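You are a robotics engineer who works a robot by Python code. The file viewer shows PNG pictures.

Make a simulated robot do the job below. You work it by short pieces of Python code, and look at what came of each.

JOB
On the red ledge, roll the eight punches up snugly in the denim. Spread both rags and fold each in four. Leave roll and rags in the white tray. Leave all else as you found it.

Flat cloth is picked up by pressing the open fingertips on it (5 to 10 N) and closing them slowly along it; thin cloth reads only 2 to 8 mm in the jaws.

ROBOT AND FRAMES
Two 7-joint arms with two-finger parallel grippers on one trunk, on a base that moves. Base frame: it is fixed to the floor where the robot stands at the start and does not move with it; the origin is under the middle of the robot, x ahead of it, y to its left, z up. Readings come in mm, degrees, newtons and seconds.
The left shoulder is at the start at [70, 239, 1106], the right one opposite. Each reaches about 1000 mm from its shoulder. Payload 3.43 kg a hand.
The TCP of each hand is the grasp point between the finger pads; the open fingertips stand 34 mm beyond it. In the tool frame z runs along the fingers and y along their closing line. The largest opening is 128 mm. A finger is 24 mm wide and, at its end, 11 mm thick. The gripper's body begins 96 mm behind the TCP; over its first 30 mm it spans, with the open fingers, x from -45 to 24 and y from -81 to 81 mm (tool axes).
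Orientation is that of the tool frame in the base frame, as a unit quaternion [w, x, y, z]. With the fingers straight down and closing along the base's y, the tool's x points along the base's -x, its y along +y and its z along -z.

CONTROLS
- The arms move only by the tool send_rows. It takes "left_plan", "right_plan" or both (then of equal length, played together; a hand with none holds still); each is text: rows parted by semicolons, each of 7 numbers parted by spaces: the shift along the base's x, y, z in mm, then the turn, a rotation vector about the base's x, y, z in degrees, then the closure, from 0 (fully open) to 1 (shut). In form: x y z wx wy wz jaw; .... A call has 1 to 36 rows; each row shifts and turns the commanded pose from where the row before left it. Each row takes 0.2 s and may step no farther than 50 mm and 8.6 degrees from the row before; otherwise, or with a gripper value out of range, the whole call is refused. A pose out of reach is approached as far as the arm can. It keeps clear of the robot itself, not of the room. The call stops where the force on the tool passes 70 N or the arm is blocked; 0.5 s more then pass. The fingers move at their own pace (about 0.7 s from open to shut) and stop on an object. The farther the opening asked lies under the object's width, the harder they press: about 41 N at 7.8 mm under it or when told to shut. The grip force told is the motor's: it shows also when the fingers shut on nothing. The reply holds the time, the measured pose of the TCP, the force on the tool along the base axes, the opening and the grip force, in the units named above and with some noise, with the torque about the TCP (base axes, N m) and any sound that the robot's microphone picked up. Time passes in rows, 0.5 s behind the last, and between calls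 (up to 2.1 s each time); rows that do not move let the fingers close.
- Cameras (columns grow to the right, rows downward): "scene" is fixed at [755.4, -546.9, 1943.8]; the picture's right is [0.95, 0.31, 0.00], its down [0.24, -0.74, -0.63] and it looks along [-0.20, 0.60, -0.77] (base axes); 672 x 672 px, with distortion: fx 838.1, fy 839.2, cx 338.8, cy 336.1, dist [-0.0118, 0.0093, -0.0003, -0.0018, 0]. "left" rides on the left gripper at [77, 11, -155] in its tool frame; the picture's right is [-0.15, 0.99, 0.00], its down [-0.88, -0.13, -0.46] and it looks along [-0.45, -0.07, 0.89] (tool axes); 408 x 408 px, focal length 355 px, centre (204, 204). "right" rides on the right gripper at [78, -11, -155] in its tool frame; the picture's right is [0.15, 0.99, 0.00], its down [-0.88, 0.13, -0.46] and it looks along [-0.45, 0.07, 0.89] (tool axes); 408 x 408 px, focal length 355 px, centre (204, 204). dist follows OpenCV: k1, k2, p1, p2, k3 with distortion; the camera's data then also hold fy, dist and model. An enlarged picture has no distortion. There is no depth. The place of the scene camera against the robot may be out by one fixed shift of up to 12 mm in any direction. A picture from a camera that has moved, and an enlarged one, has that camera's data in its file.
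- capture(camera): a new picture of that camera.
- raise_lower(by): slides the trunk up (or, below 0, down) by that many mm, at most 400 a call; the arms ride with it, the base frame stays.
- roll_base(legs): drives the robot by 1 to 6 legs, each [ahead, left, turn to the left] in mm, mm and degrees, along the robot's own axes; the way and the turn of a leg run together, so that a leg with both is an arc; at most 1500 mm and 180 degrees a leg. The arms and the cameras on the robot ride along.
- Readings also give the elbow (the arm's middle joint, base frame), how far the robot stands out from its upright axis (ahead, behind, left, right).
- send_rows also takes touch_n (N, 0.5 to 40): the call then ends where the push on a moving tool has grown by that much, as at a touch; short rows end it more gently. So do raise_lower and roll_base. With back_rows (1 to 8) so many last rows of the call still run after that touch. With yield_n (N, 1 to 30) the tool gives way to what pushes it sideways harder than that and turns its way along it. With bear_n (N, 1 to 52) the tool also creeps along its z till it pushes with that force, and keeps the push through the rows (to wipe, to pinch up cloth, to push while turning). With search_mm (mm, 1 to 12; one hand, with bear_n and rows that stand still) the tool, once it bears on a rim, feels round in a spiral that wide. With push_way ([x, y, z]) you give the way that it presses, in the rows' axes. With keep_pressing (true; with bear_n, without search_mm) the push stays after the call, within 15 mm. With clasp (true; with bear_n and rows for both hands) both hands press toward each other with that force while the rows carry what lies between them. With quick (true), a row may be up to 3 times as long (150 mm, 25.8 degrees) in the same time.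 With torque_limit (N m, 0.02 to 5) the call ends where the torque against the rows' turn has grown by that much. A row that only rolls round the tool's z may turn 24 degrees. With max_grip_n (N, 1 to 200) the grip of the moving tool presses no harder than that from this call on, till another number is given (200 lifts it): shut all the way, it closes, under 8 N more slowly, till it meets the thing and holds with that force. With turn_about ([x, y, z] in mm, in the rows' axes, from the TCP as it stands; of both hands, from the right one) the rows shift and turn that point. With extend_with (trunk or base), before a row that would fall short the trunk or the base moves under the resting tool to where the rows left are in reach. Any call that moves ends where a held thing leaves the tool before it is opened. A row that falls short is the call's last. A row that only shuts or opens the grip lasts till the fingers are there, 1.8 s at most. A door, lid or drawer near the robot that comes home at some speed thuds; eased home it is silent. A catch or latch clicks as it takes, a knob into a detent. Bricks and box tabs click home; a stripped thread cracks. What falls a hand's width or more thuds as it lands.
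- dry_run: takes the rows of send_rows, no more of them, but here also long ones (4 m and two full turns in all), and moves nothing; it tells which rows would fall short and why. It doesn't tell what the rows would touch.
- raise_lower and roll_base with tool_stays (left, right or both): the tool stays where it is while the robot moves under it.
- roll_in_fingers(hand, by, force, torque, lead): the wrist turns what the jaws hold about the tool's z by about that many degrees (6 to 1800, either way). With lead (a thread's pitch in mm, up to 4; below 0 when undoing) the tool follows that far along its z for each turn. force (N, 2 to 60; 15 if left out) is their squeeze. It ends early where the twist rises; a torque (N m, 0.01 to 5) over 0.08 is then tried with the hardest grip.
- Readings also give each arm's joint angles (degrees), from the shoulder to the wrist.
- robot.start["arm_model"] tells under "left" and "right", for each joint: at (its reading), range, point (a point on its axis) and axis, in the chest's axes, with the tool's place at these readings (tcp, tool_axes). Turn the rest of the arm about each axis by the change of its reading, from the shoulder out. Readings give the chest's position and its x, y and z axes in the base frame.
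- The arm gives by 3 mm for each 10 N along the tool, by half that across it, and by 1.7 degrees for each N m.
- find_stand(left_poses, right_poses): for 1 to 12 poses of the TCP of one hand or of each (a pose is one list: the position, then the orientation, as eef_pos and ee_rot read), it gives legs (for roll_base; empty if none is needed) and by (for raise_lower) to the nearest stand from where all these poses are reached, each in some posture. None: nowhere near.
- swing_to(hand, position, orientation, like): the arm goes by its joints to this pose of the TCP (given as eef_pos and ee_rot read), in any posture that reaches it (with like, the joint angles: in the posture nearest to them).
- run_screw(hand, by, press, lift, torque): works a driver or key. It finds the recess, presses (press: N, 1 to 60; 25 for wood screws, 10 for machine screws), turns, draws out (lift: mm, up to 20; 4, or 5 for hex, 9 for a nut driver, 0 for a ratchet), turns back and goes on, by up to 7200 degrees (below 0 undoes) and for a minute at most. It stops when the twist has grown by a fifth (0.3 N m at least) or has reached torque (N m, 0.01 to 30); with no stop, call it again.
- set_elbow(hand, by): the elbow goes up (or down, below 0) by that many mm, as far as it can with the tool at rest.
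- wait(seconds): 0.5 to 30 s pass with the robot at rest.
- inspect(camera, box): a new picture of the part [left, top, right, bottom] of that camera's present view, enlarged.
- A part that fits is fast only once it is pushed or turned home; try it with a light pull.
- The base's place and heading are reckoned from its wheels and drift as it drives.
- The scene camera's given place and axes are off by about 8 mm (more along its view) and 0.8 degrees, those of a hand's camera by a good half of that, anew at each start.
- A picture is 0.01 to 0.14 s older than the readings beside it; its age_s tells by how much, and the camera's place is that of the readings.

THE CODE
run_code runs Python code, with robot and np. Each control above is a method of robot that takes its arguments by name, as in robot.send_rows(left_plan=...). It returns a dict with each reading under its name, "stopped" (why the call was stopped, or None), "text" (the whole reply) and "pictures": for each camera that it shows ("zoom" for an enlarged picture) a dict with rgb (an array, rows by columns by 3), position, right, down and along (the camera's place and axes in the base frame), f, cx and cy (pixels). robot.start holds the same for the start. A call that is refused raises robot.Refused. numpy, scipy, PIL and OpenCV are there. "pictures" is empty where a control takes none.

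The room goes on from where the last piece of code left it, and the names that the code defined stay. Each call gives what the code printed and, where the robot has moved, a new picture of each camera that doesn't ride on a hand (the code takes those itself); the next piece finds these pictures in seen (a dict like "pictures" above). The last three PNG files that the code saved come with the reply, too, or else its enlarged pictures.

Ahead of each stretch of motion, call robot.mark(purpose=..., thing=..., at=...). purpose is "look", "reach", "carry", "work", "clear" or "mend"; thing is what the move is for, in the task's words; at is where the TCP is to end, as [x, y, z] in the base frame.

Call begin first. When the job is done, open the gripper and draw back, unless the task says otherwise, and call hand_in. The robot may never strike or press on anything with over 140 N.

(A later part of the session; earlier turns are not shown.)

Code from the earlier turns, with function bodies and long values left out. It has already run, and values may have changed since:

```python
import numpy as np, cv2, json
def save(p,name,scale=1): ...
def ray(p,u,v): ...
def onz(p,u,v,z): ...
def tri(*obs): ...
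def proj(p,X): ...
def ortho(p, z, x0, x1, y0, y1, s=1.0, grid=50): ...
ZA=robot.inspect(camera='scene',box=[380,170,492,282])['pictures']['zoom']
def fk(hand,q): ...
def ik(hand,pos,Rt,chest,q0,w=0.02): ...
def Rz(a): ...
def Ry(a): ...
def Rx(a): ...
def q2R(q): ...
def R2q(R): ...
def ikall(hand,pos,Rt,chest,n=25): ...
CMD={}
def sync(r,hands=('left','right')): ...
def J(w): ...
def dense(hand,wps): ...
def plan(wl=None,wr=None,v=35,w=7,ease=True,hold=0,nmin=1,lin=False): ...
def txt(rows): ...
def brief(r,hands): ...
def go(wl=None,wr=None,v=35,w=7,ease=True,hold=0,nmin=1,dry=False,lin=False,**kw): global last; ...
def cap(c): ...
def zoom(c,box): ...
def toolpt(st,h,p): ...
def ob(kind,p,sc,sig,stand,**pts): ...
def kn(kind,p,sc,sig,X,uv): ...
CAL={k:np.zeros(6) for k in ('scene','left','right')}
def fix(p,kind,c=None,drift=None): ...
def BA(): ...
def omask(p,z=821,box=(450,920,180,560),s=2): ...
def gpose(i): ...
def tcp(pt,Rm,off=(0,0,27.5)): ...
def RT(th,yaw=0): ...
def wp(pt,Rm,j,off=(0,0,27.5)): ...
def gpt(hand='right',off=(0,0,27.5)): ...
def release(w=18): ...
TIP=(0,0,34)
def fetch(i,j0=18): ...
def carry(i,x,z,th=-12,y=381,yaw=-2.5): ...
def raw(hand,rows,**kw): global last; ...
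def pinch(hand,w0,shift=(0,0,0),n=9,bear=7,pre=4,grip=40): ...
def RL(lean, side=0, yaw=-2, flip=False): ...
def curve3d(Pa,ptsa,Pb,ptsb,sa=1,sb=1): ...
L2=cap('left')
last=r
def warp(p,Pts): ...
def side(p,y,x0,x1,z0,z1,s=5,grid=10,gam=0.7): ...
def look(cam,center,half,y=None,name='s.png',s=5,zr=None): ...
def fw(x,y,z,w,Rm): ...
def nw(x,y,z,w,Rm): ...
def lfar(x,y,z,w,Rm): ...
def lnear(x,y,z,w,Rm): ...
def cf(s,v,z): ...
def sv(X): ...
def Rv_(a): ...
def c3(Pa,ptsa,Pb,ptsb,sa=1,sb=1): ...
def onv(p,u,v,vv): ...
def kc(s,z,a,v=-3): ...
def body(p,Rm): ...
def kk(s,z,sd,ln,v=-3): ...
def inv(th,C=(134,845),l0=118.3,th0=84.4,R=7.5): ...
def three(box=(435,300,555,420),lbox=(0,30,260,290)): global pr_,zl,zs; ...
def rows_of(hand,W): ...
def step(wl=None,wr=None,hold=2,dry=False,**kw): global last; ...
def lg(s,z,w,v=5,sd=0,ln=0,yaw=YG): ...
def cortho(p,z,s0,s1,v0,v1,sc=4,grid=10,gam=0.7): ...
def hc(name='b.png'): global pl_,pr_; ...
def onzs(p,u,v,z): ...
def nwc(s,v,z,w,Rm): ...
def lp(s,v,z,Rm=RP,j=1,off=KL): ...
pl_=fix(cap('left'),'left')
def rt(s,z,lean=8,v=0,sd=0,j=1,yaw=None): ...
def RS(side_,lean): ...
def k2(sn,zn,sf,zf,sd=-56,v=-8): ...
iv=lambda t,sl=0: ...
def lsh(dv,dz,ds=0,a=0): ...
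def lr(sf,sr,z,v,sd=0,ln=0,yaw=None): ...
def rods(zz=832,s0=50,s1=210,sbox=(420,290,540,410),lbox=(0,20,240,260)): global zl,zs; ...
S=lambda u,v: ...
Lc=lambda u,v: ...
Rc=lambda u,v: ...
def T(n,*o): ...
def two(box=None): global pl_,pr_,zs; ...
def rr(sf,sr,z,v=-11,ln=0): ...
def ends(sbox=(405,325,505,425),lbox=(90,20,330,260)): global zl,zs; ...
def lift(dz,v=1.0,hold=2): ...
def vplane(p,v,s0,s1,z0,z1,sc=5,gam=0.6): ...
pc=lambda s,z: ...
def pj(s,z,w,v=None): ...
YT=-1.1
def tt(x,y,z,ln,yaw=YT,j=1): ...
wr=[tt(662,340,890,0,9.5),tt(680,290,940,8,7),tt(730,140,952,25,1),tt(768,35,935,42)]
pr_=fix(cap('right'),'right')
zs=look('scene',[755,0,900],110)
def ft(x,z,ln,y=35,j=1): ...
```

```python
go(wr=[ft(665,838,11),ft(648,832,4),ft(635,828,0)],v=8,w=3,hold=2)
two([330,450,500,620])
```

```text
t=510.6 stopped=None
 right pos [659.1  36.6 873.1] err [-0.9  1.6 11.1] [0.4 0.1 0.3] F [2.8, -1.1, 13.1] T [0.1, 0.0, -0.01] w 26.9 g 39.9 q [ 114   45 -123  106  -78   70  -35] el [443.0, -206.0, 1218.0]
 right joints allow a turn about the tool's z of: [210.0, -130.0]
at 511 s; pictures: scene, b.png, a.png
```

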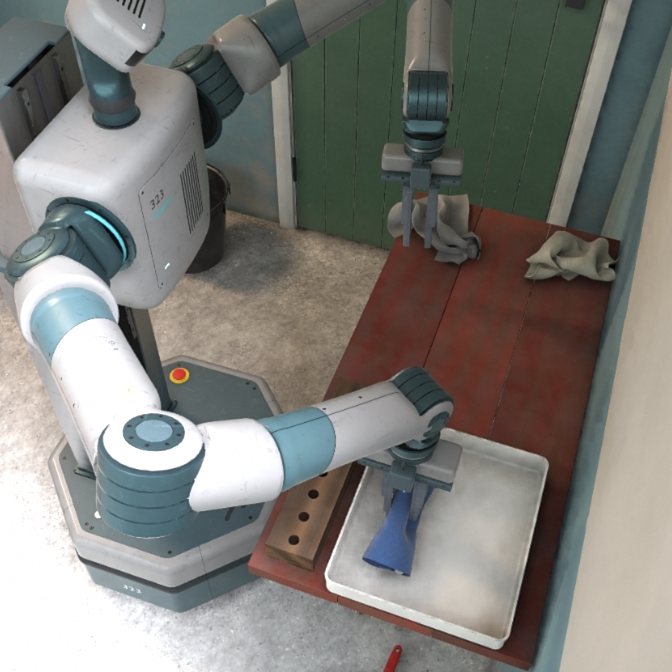

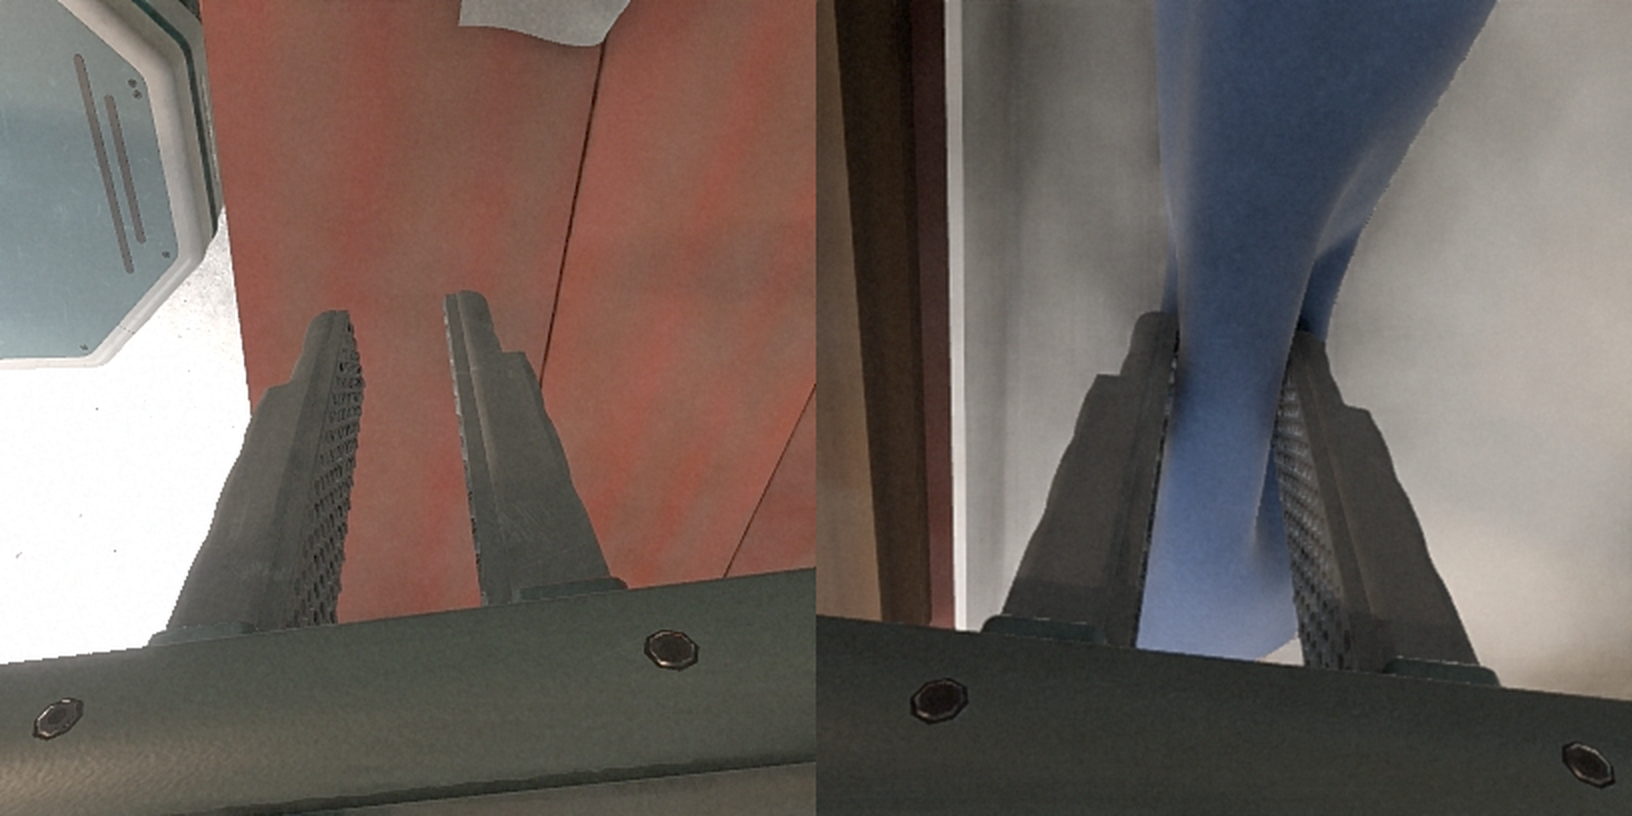

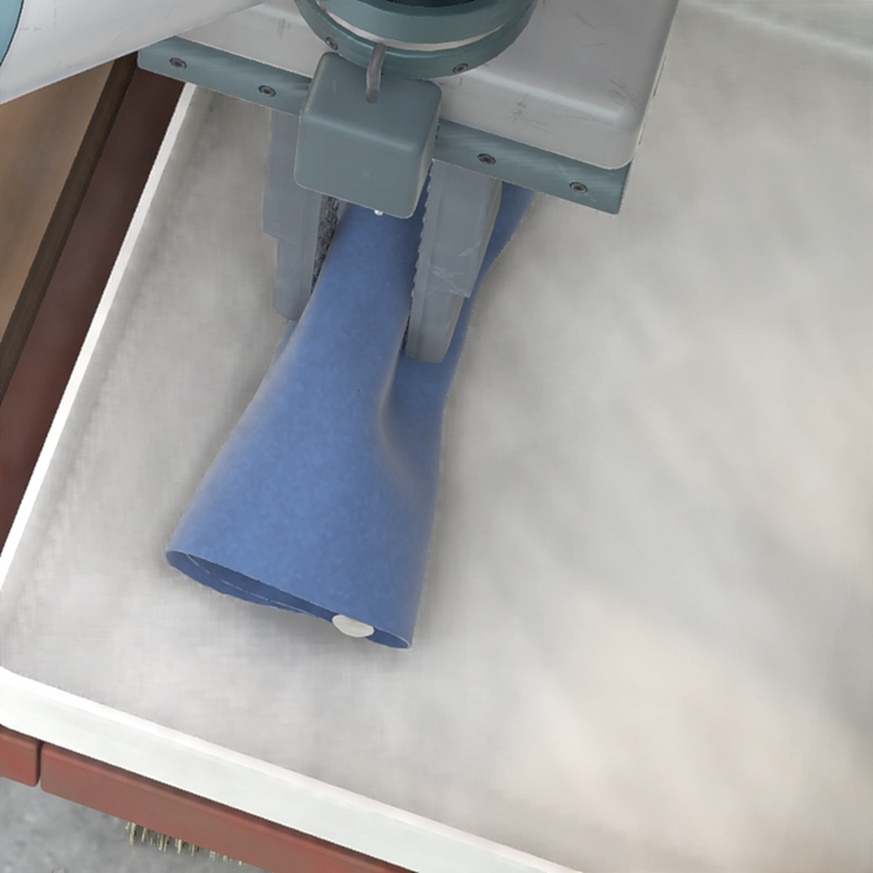

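```python
z1=fix(zoom('scene',[352,525,428,601]),'scene'); save((255*(z1['rgb']/255.)**0.8).astype(np.uint8),'a.png',1.4)
z2=fix(zoom('scene',[385,440,475,530]),'scene'); save((255*(z2['rgb']/255.)**0.8).astype(np.uint8),'c.png',1.2)
print(z1['rgb'].shape)
save(ortho(z1,828,590,730,-130,10,5,20),'b.png',1)
```

```text
(672, 672, 3)
at 511 s; pictures: a.png, c.png, b.png
```

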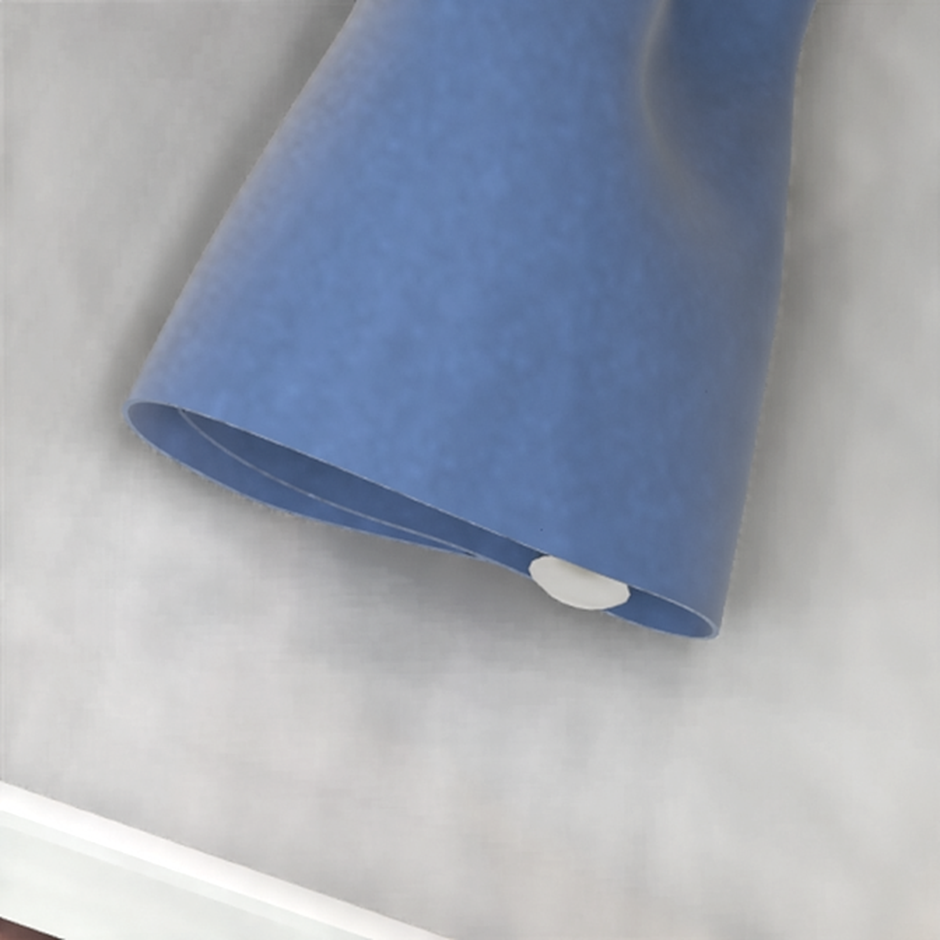

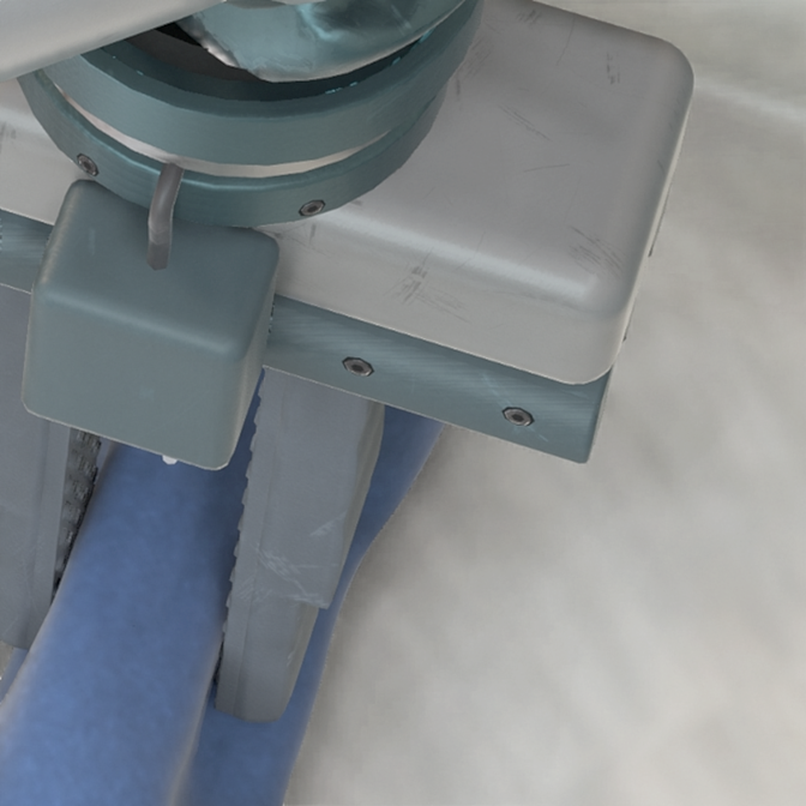

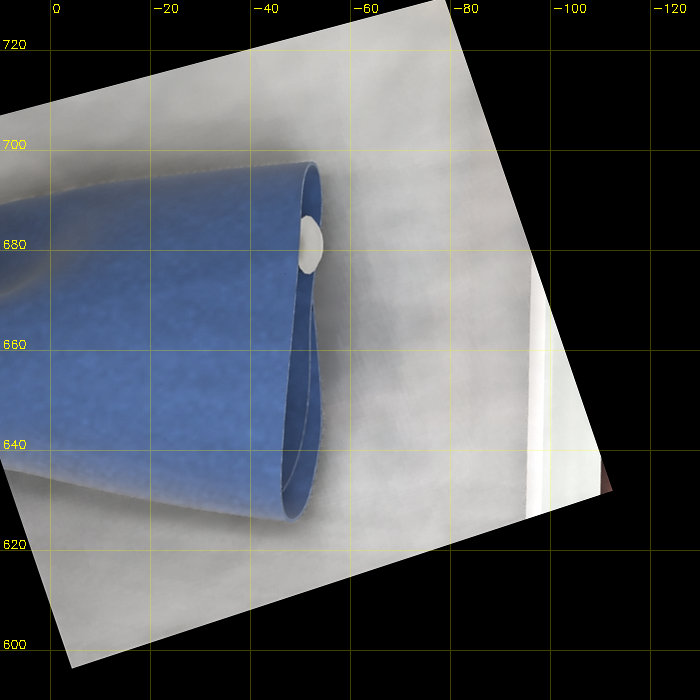

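```python
robot.mark(purpose='clear',thing='denim roll with the punches',at=[660,35,960])
go(wr=[tt(660,35.5,838,0,j=1),tt(660,35.5,840,0,j=J(27)),tt(660,35.5,842,0,j=J(36)),tt(660,35.5,846,0,j=J(46)),tt(660,35.5,856,0,j=J(56))],v=4,w=3,hold=1,lin=True)
two([330,450,500,620])
```

```text
t=513.1 stopped=None
 right pos [657.3  35.8 892.6] err [-2.7  0.3  2.6] [0.4 0.6 0.3] F [-0.3, -0.8, 0.2] T [0.15, -0.05, -0.01] w 57.1 g 0.0 q [ 115   46 -122  106  -76   72  -36] el [438.0, -208.0, 1226.0]
 right joints allow a turn about the tool's z of: [210.0, -130.0]
at 513 s; pictures: scene, b.png, a.png
```

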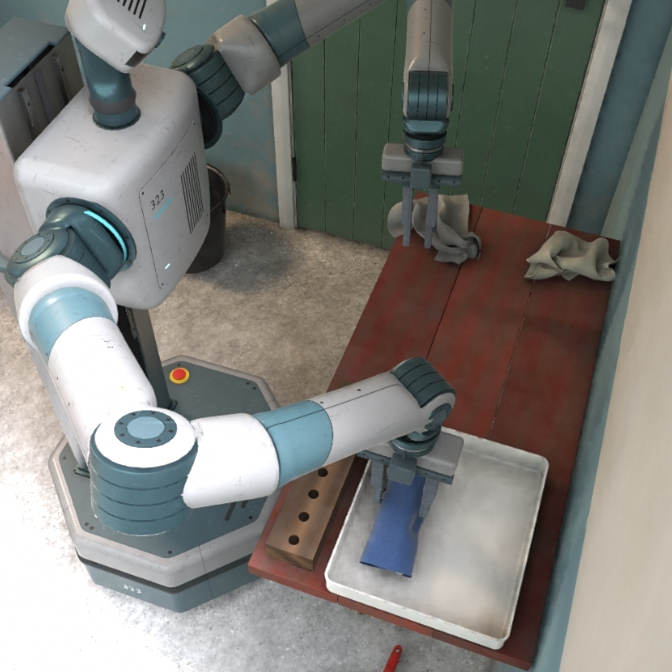

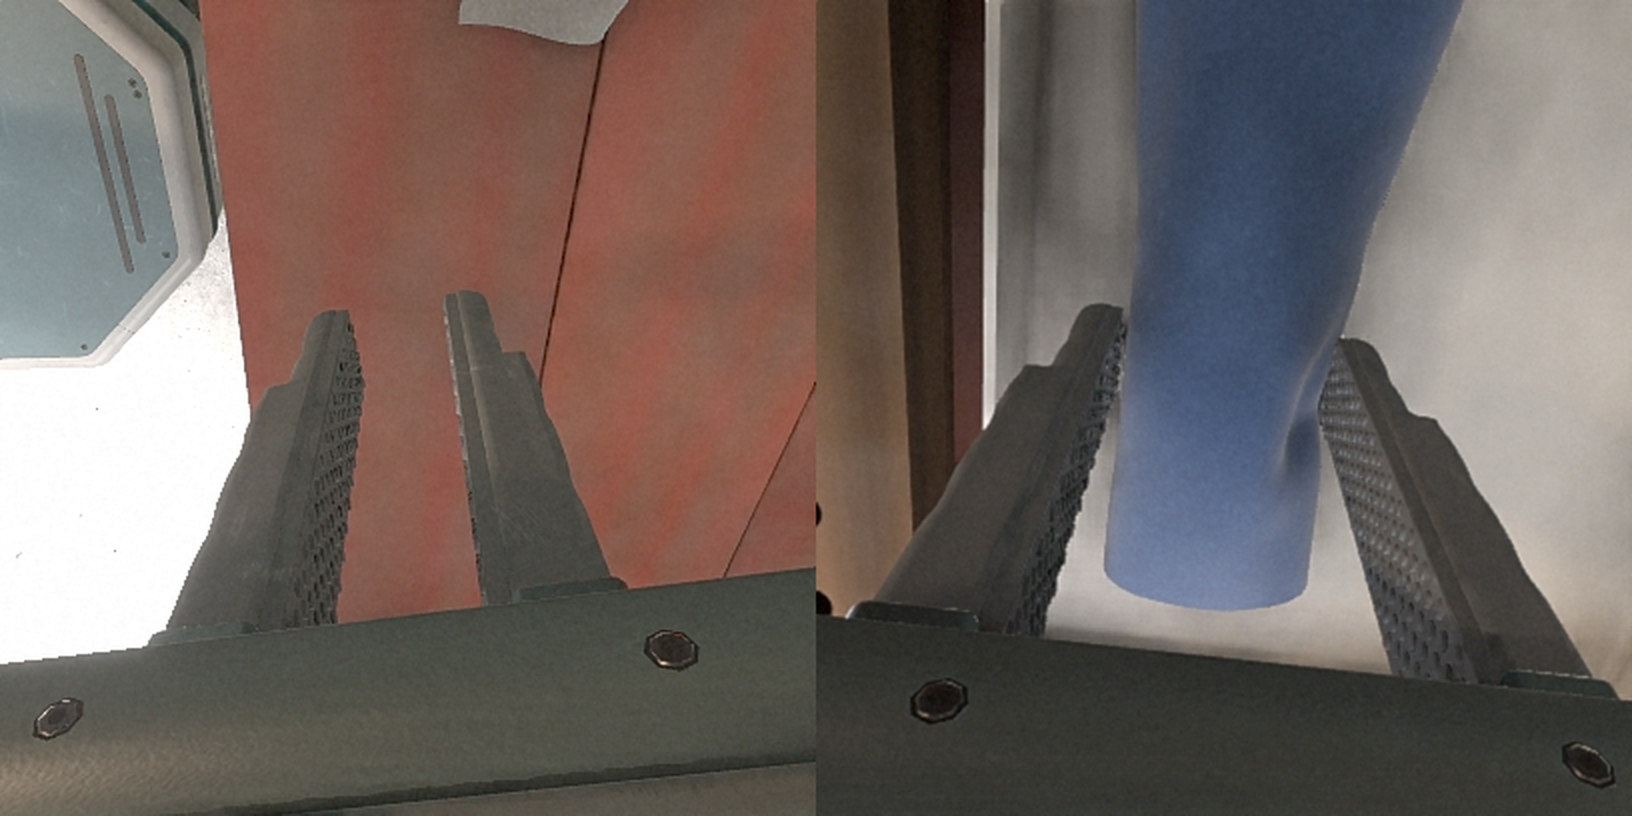

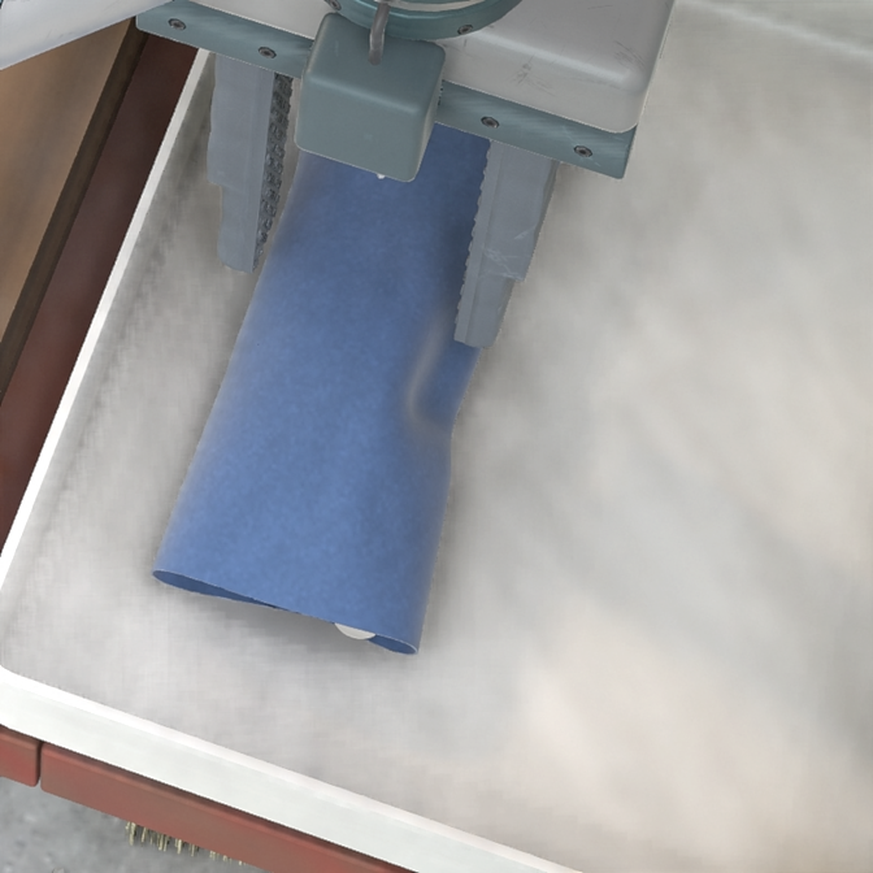

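```python
go(wr=[tt(660,38,900,0,j=J(56)),tt(655,90,965,0,j=J(45)),tt(650,190,990,0,j=J(30))],v=30,w=6)
two([330,420,520,610])
z1=fix(zoom('scene',[352,525,428,601]),'scene'); save((255*(z1['rgb']/255.)**0.8).astype(np.uint8),'c.png',1.2)
```

```text
t=516.7 stopped=None
 right pos [ 647.   190.5 1025.9] err [-3.   0.5  1.9] [ 0.5  0.6 -0. ] F [-0.4, -0.5, 0.6] T [0.11, -0.06, -0.01] w 28.9 g 0.0 q [ 124   28 -114  102  -61   78  -25] el [473.0, -99.0, 1314.0]
 right joints allow a turn about the tool's z of: [220.0, -150.0]
at 517 s; pictures: scene, b.png, a.png, c.png
```

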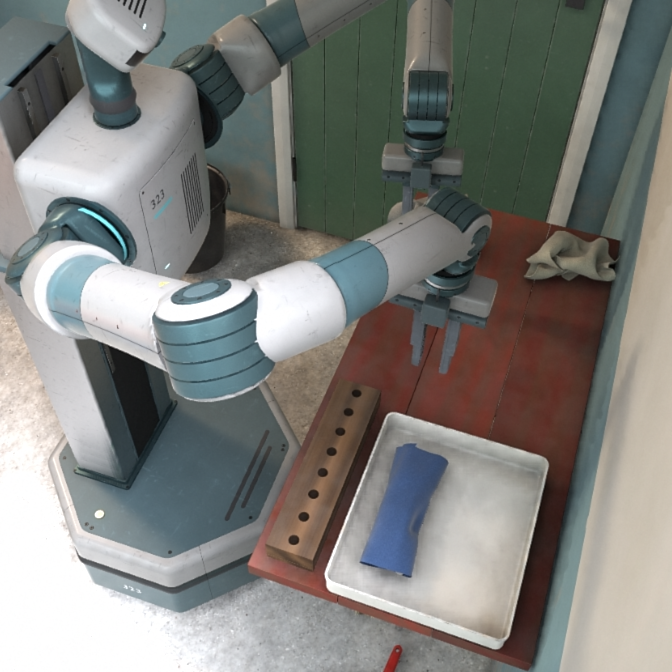

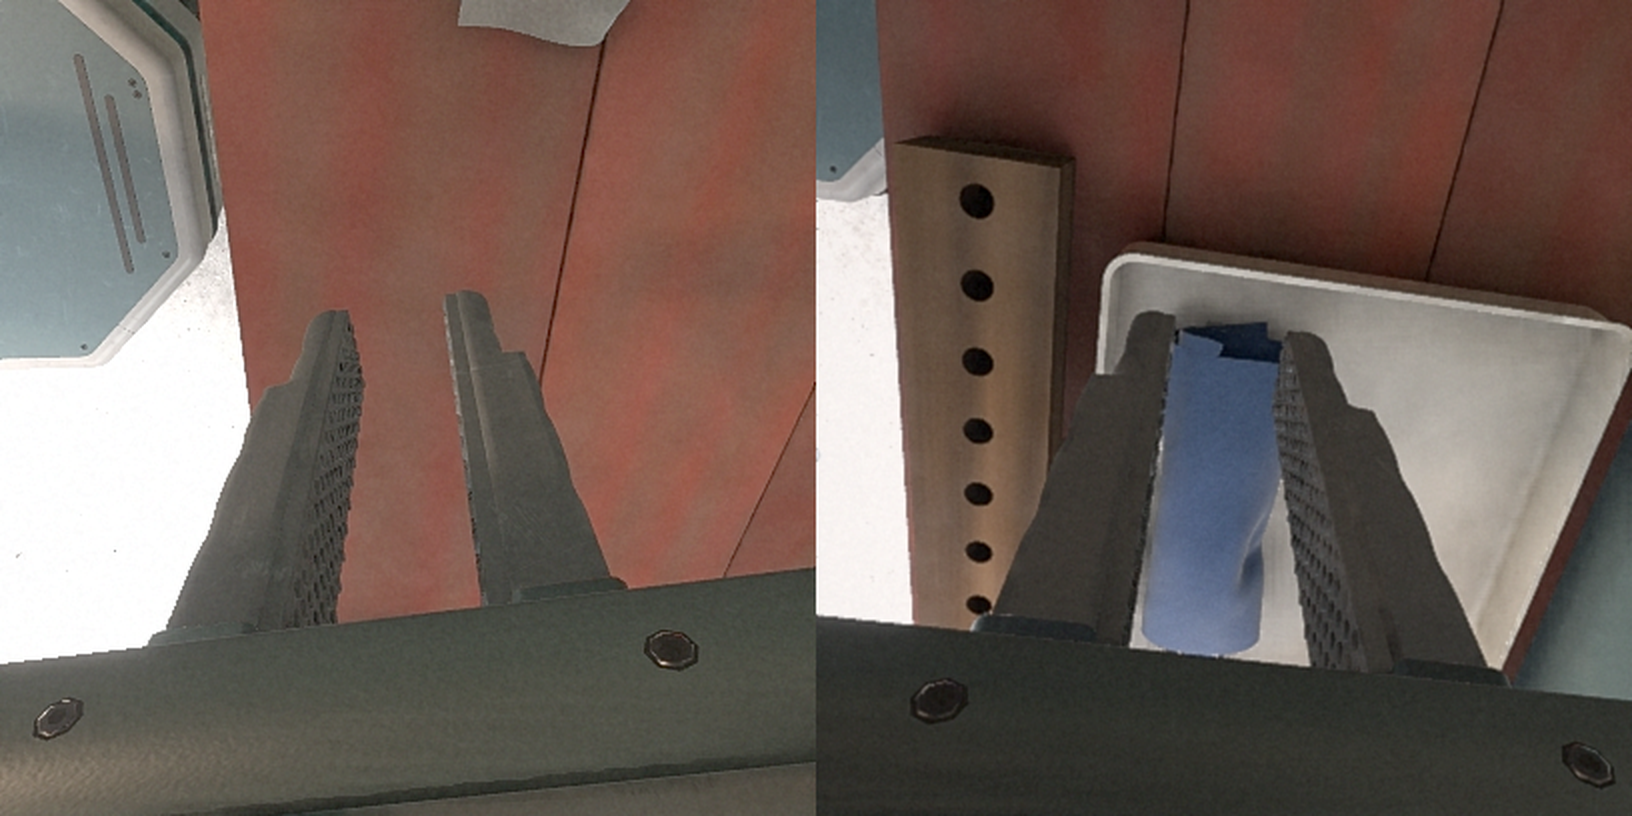

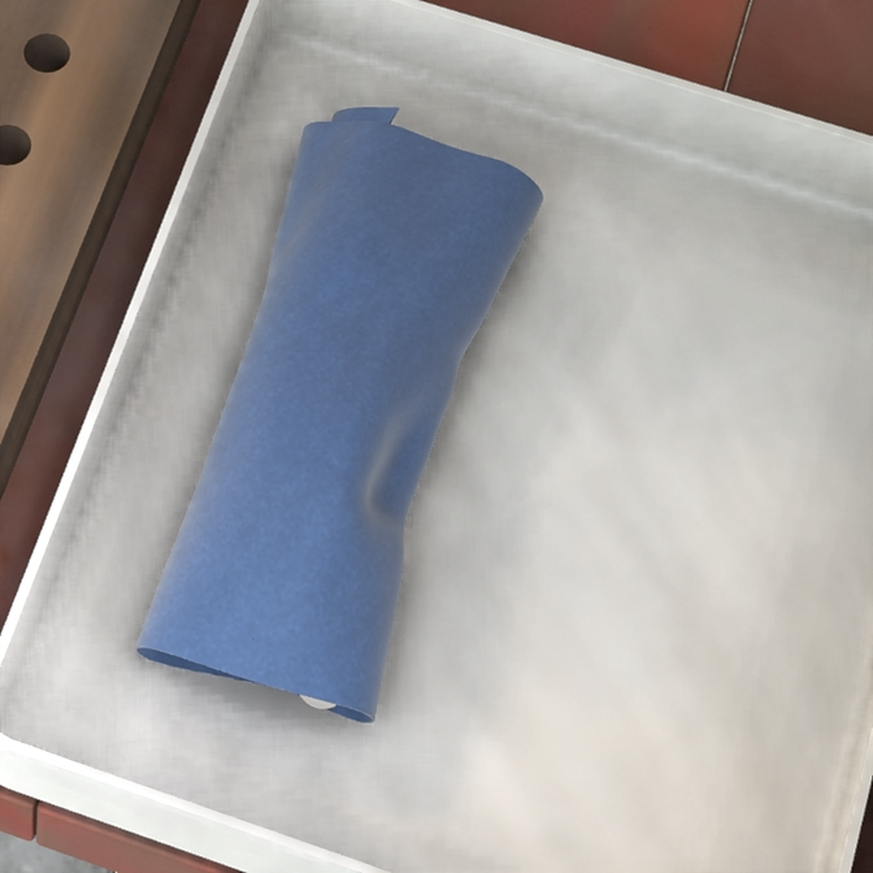

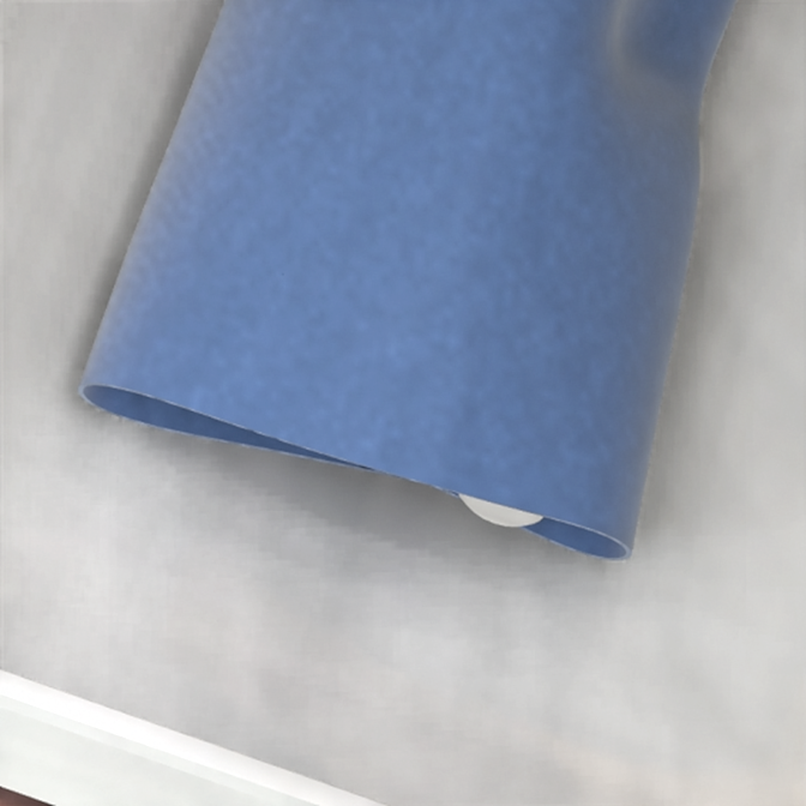

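```python
zr=fix(zoom('right',[160,140,260,240]),'right'); save((255*(zr['rgb']/255.)**0.5).astype(np.uint8),'a.png',1.5)
save(ortho(zs,838,590,760,-110,180,3.5,20),'b.png',1)
zB=fix(zoom('scene',[515,200,627,312]),'scene'); save((255*(zB['rgb']/255.)**0.7).astype(np.uint8),'c.png',1.5)
```

```text
at 517 s; pictures: a.png, b.png, c.png
```

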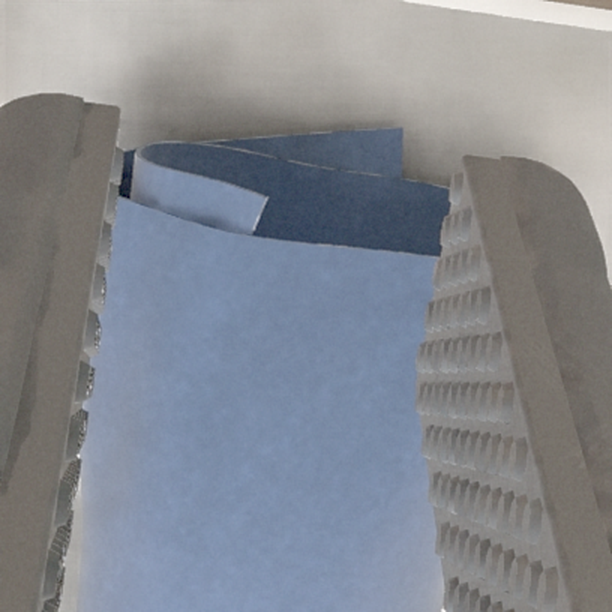

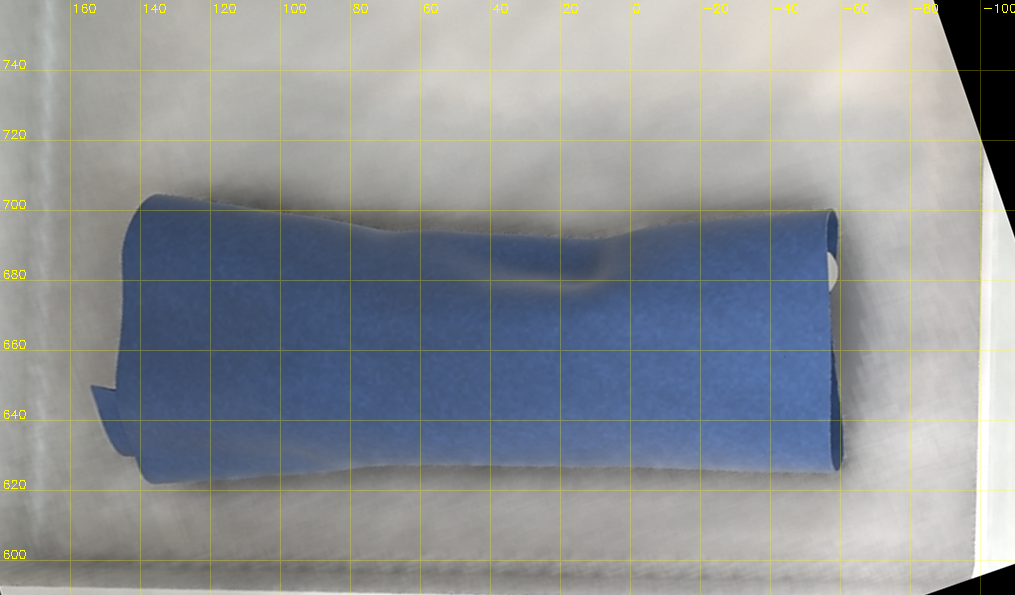

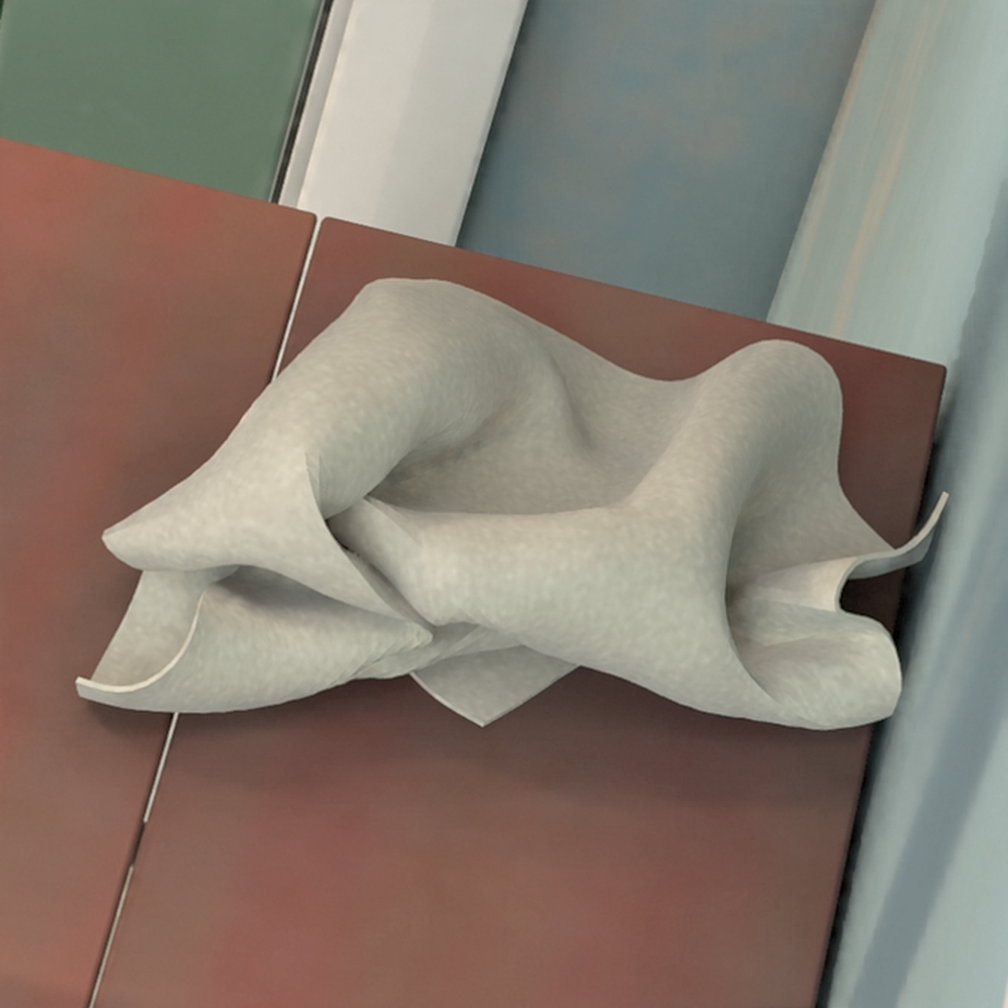

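```python
ps=fix(cap('scene'),'scene')
for nm,px,z in [('door bottom L',(300,229),0),('door bottom R',(385,250),0),('bucket bottom',(205,270),0),('bucket bottom r',(224,258),0),('bucket rim r',(230,190),280),('ledge far-left',(620,240),820),('ledge left',(500,213),820)]:
    print(nm,onz(ps,*px,z) if onz.__code__.co_argcount==4 else onz(ps,px,z))
print(last['text'])
z0=fix(zoom('scene',[0,0,400,400]),'scene'); save((255*(z0['rgb']/255.)**0.7).astype(np.uint8),'a.png',1.4)
```

```text
door bottom L [ -25.  1368.3    0. ]
door bottom R [ 273.3 1365.8    0. ]
bucket bottom [-246.4 1091.2    0. ]
bucket bottom r [-210.6 1160.4    0. ]
bucket rim r [-169.7 1182.8  280. ]
ledge far-left [896.9 734.  820. ]
ledge left [662.2 733.6 820. ]
clock: 516.7
left_eef_pos: [547.2, 504.0, 948.0]
left_ee_rot: [0.081, 0.642, 0.761, -0.043]
left_force: [0.9, 0.7, -1.1]
left_wrist_torque: [-0.16, 0.13, -0.04]
left_grip_width: 25.2
left_grasp_force: 0.0
left_joint angles: [119.5, 48.1, -113.5, 129.5, 102.8, -67.0, -4.1]
left_elbow: [414.0, 856.0, 1247.0]
right_eef_pos: [647.0, 190.5, 1025.9]
right_ee_rot: [-0.007, 0.714, 0.7, -0.001]
right_force: [-0.4, -0.5, 0.6]
right_wrist_torque: [0.11, -0.06, -0.01]
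right_grip_width: 28.9
right_grasp_force: 0.0
right_joint angles: [123.9, 28.4, -114.1, 101.5, -61.3, 78.5, -24.9]
right_elbow: [473.0, -99.0, 1314.0]
right joints allow a turn about the tool's z of: [220.0, -150.0]
trunk travel left (down, up): [-587.0, 353.0]
robot x, y, heading: [68.7, 321.0, 0.1]
stands out: [640.0, 300.0, 620.0, 500.0]
chest position: [74.3, 317.4, 1106.5]
chest axes: [[1.0, 0.002, -0.0039], [-0.002, 1.0, -0.0005], [0.0039, 0.0005, 1.0]]
at 517 s; pictures: a.png
```

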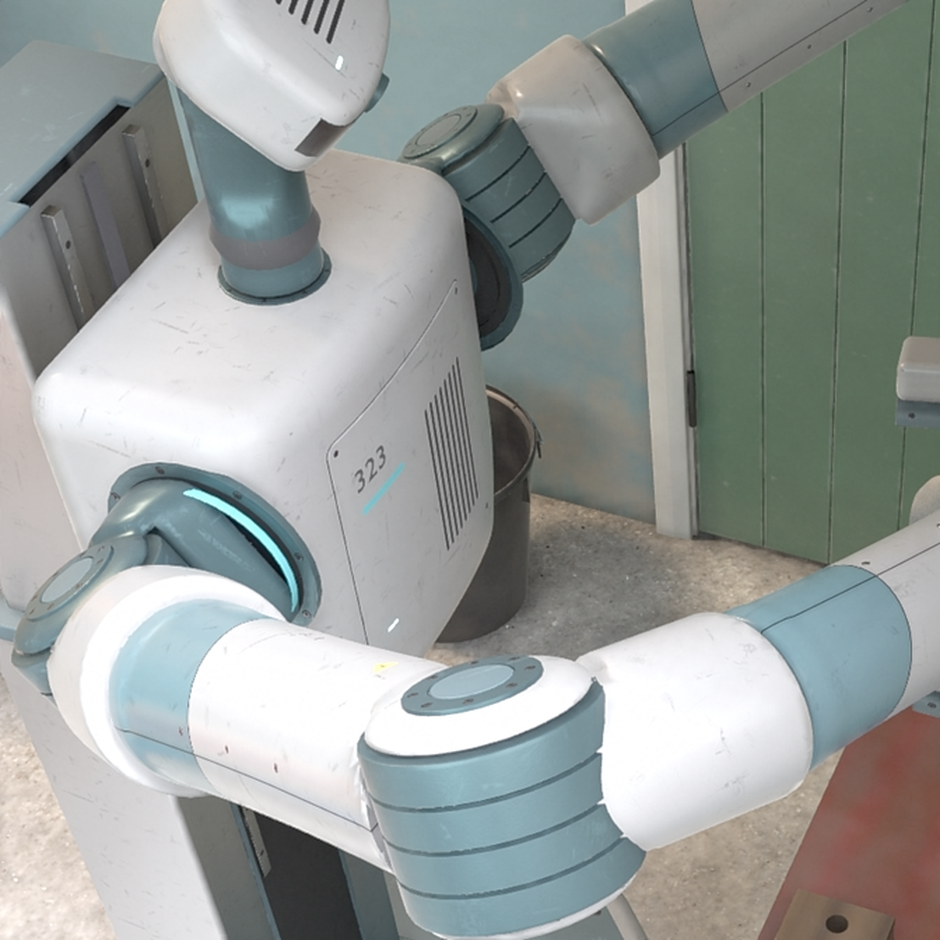

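```python
robot.mark(purpose='reach',thing='grey rag',at=[547,664,948])
r=robot.roll_base(legs=[[0,160,0]]); last=r; sync(r); brief(r,['left','right']); print(r['robot x, y, heading'] if 'robot x, y, heading' in r else '')
two([380,170,492,282])
```

```text
t=518.9 stopped=None
 left pos [545.8 663.  948. ] err [0. 0. 0.] [0. 0. 0.] F [1.0, 1.0, -1.4] T [-0.22, 0.12, -0.06] w 25.2 g 0.0 q [ 119   48 -113  129  103  -67   -4] el [413.0, 1014.0, 1248.0]
 right pos [ 645.9  349.5 1025.9] err [0. 0. 0.] [0. 0. 0.] F [0.2, 0.0, 0.6] T [0.01, 0.03, -0.01] w 28.9 g 0.1 q [ 124   28 -114  101  -61   79  -25] el [471.0, 60.0, 1314.0]
[71.8, 474.8, 0.3]
at 519 s; pictures: scene, b.png, a.png
```

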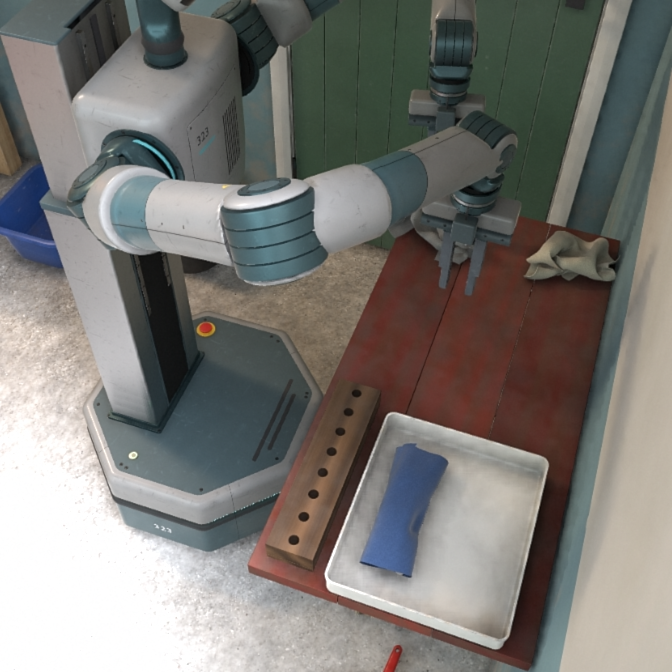

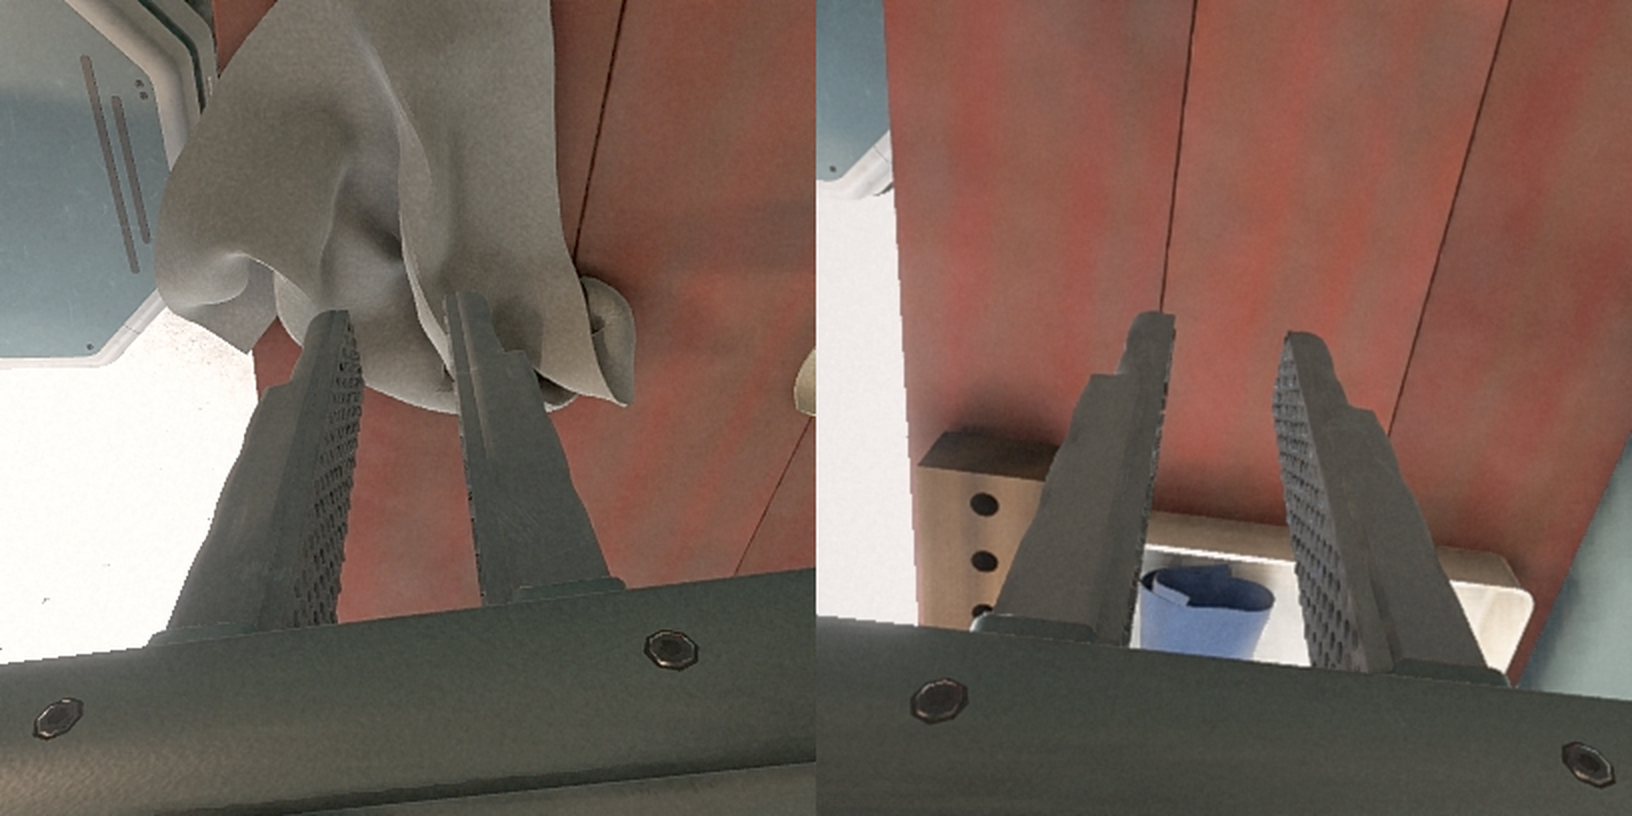

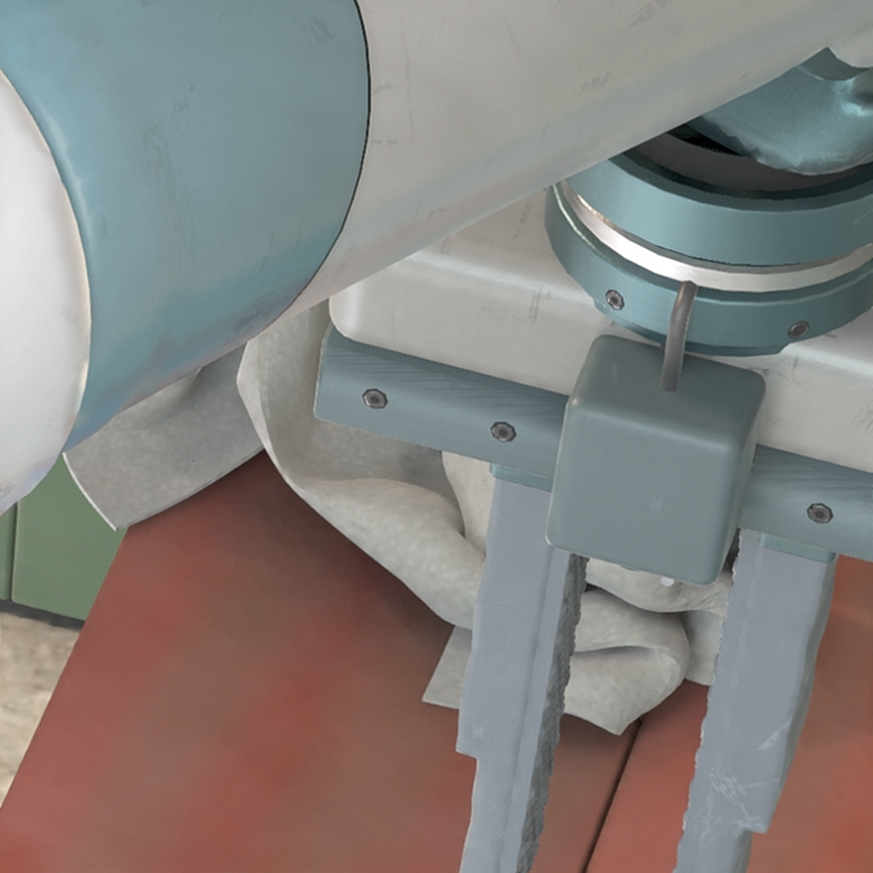

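```python
zr=fix(zoom('right',[152,262,240,340]),'right'); save((255*(zr['rgb']/255.)**0.5).astype(np.uint8),'a.png',1.4)
zA=fix(zoom('left',[70,0,330,240]),'left'); save((255*(zA['rgb']/255.)**0.7).astype(np.uint8),'b.png',1.7)
plA0=pl_; zA0=zA
for k,v_ in list(globals().items()):
    if isinstance(v_,dict) and 'rgb' in v_ and 'position' in v_:
        try:
            c=proj(v_,[560,660,840]); W=v_['rgb'].shape
            if 0<c[0]<W[1] and 0<c[1]<W[0] and (np.array([560,660,840])-v_['position'])@v_['along']>0: print(k,W,np.round(v_['position']),round(v_['f']),np.round(c))
        except Exception as e: pass
```

```text
Z2 (672, 672, 3) [ 755. -547. 1944.] 2157 [178. 114.]
L (408, 408, 3) [ 481.  734. 1262.] 355 [152. 106.]
ZA (672, 672, 3) [ 755. -547. 1944.] 5014 [355. 262.]
L1 (408, 408, 3) [ 481.  734. 1262.] 355 [152. 106.]
R3 (408, 408, 3) [ 519. -230. 1080.] 355 [219.  49.]
L2 (408, 408, 3) [ 482.  735. 1262.] 355 [152. 106.]
ps (672, 672, 3) [ 756. -543. 1944.] 838 [442. 218.]
pl_ (408, 408, 3) [ 536.  765. 1086.] 355 [213. 114.]
zs (672, 672, 3) [ 756. -543. 1944.] 5014 [370. 288.]
zA (408, 408, 3) [ 536.  765. 1086.] 557 [224. 179.]
plA0 (408, 408, 3) [ 536.  765. 1086.] 355 [213. 114.]
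zA0 (408, 408, 3) [ 536.  765. 1086.] 557 [224. 179.]
at 519 s; pictures: a.png, b.png
```

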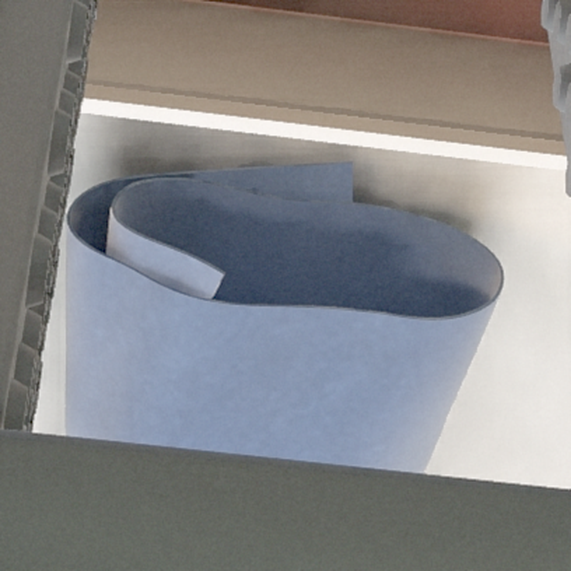

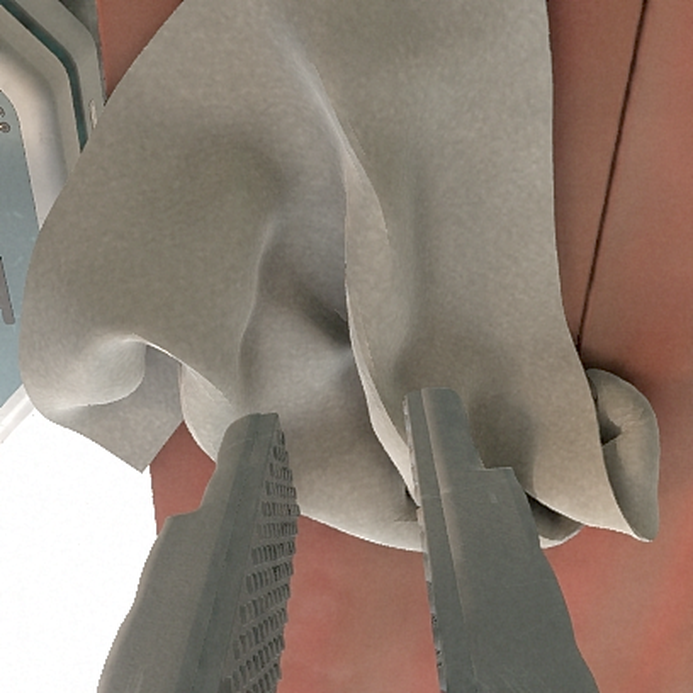

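```python
save((255*(ZA['rgb']/255.)**0.7).astype(np.uint8),'a.png',1.6)
c=proj(L2,[560,660,840]);print(c)
im=L2['rgb'][0:220,40:260]; save((255*(im/255.)**0.7).astype(np.uint8),'b.png',4.5)
save((255*(plA0['rgb']/255.)**0.7).astype(np.uint8),'c.png',2.5)
print('fixed?',ZA['position'],L2['position'],CAL)
```

```text
[151.7 106. ]
fixed? [ 755.4 -546.9 1943.8] [ 481.6  735.3 1261.7] {'scene': array([ 1.2, -2.4,  2.2,  0.2, -0.1, -0.5]), 'left': array([ 0.7, -0.5,  2.6, -0.7,  0.1,  0.1]), 'right': array([-1. , -2.2,  5.9,  0.3,  0.3,  0. ])}
at 519 s; pictures: a.png, b.png, c.png
```

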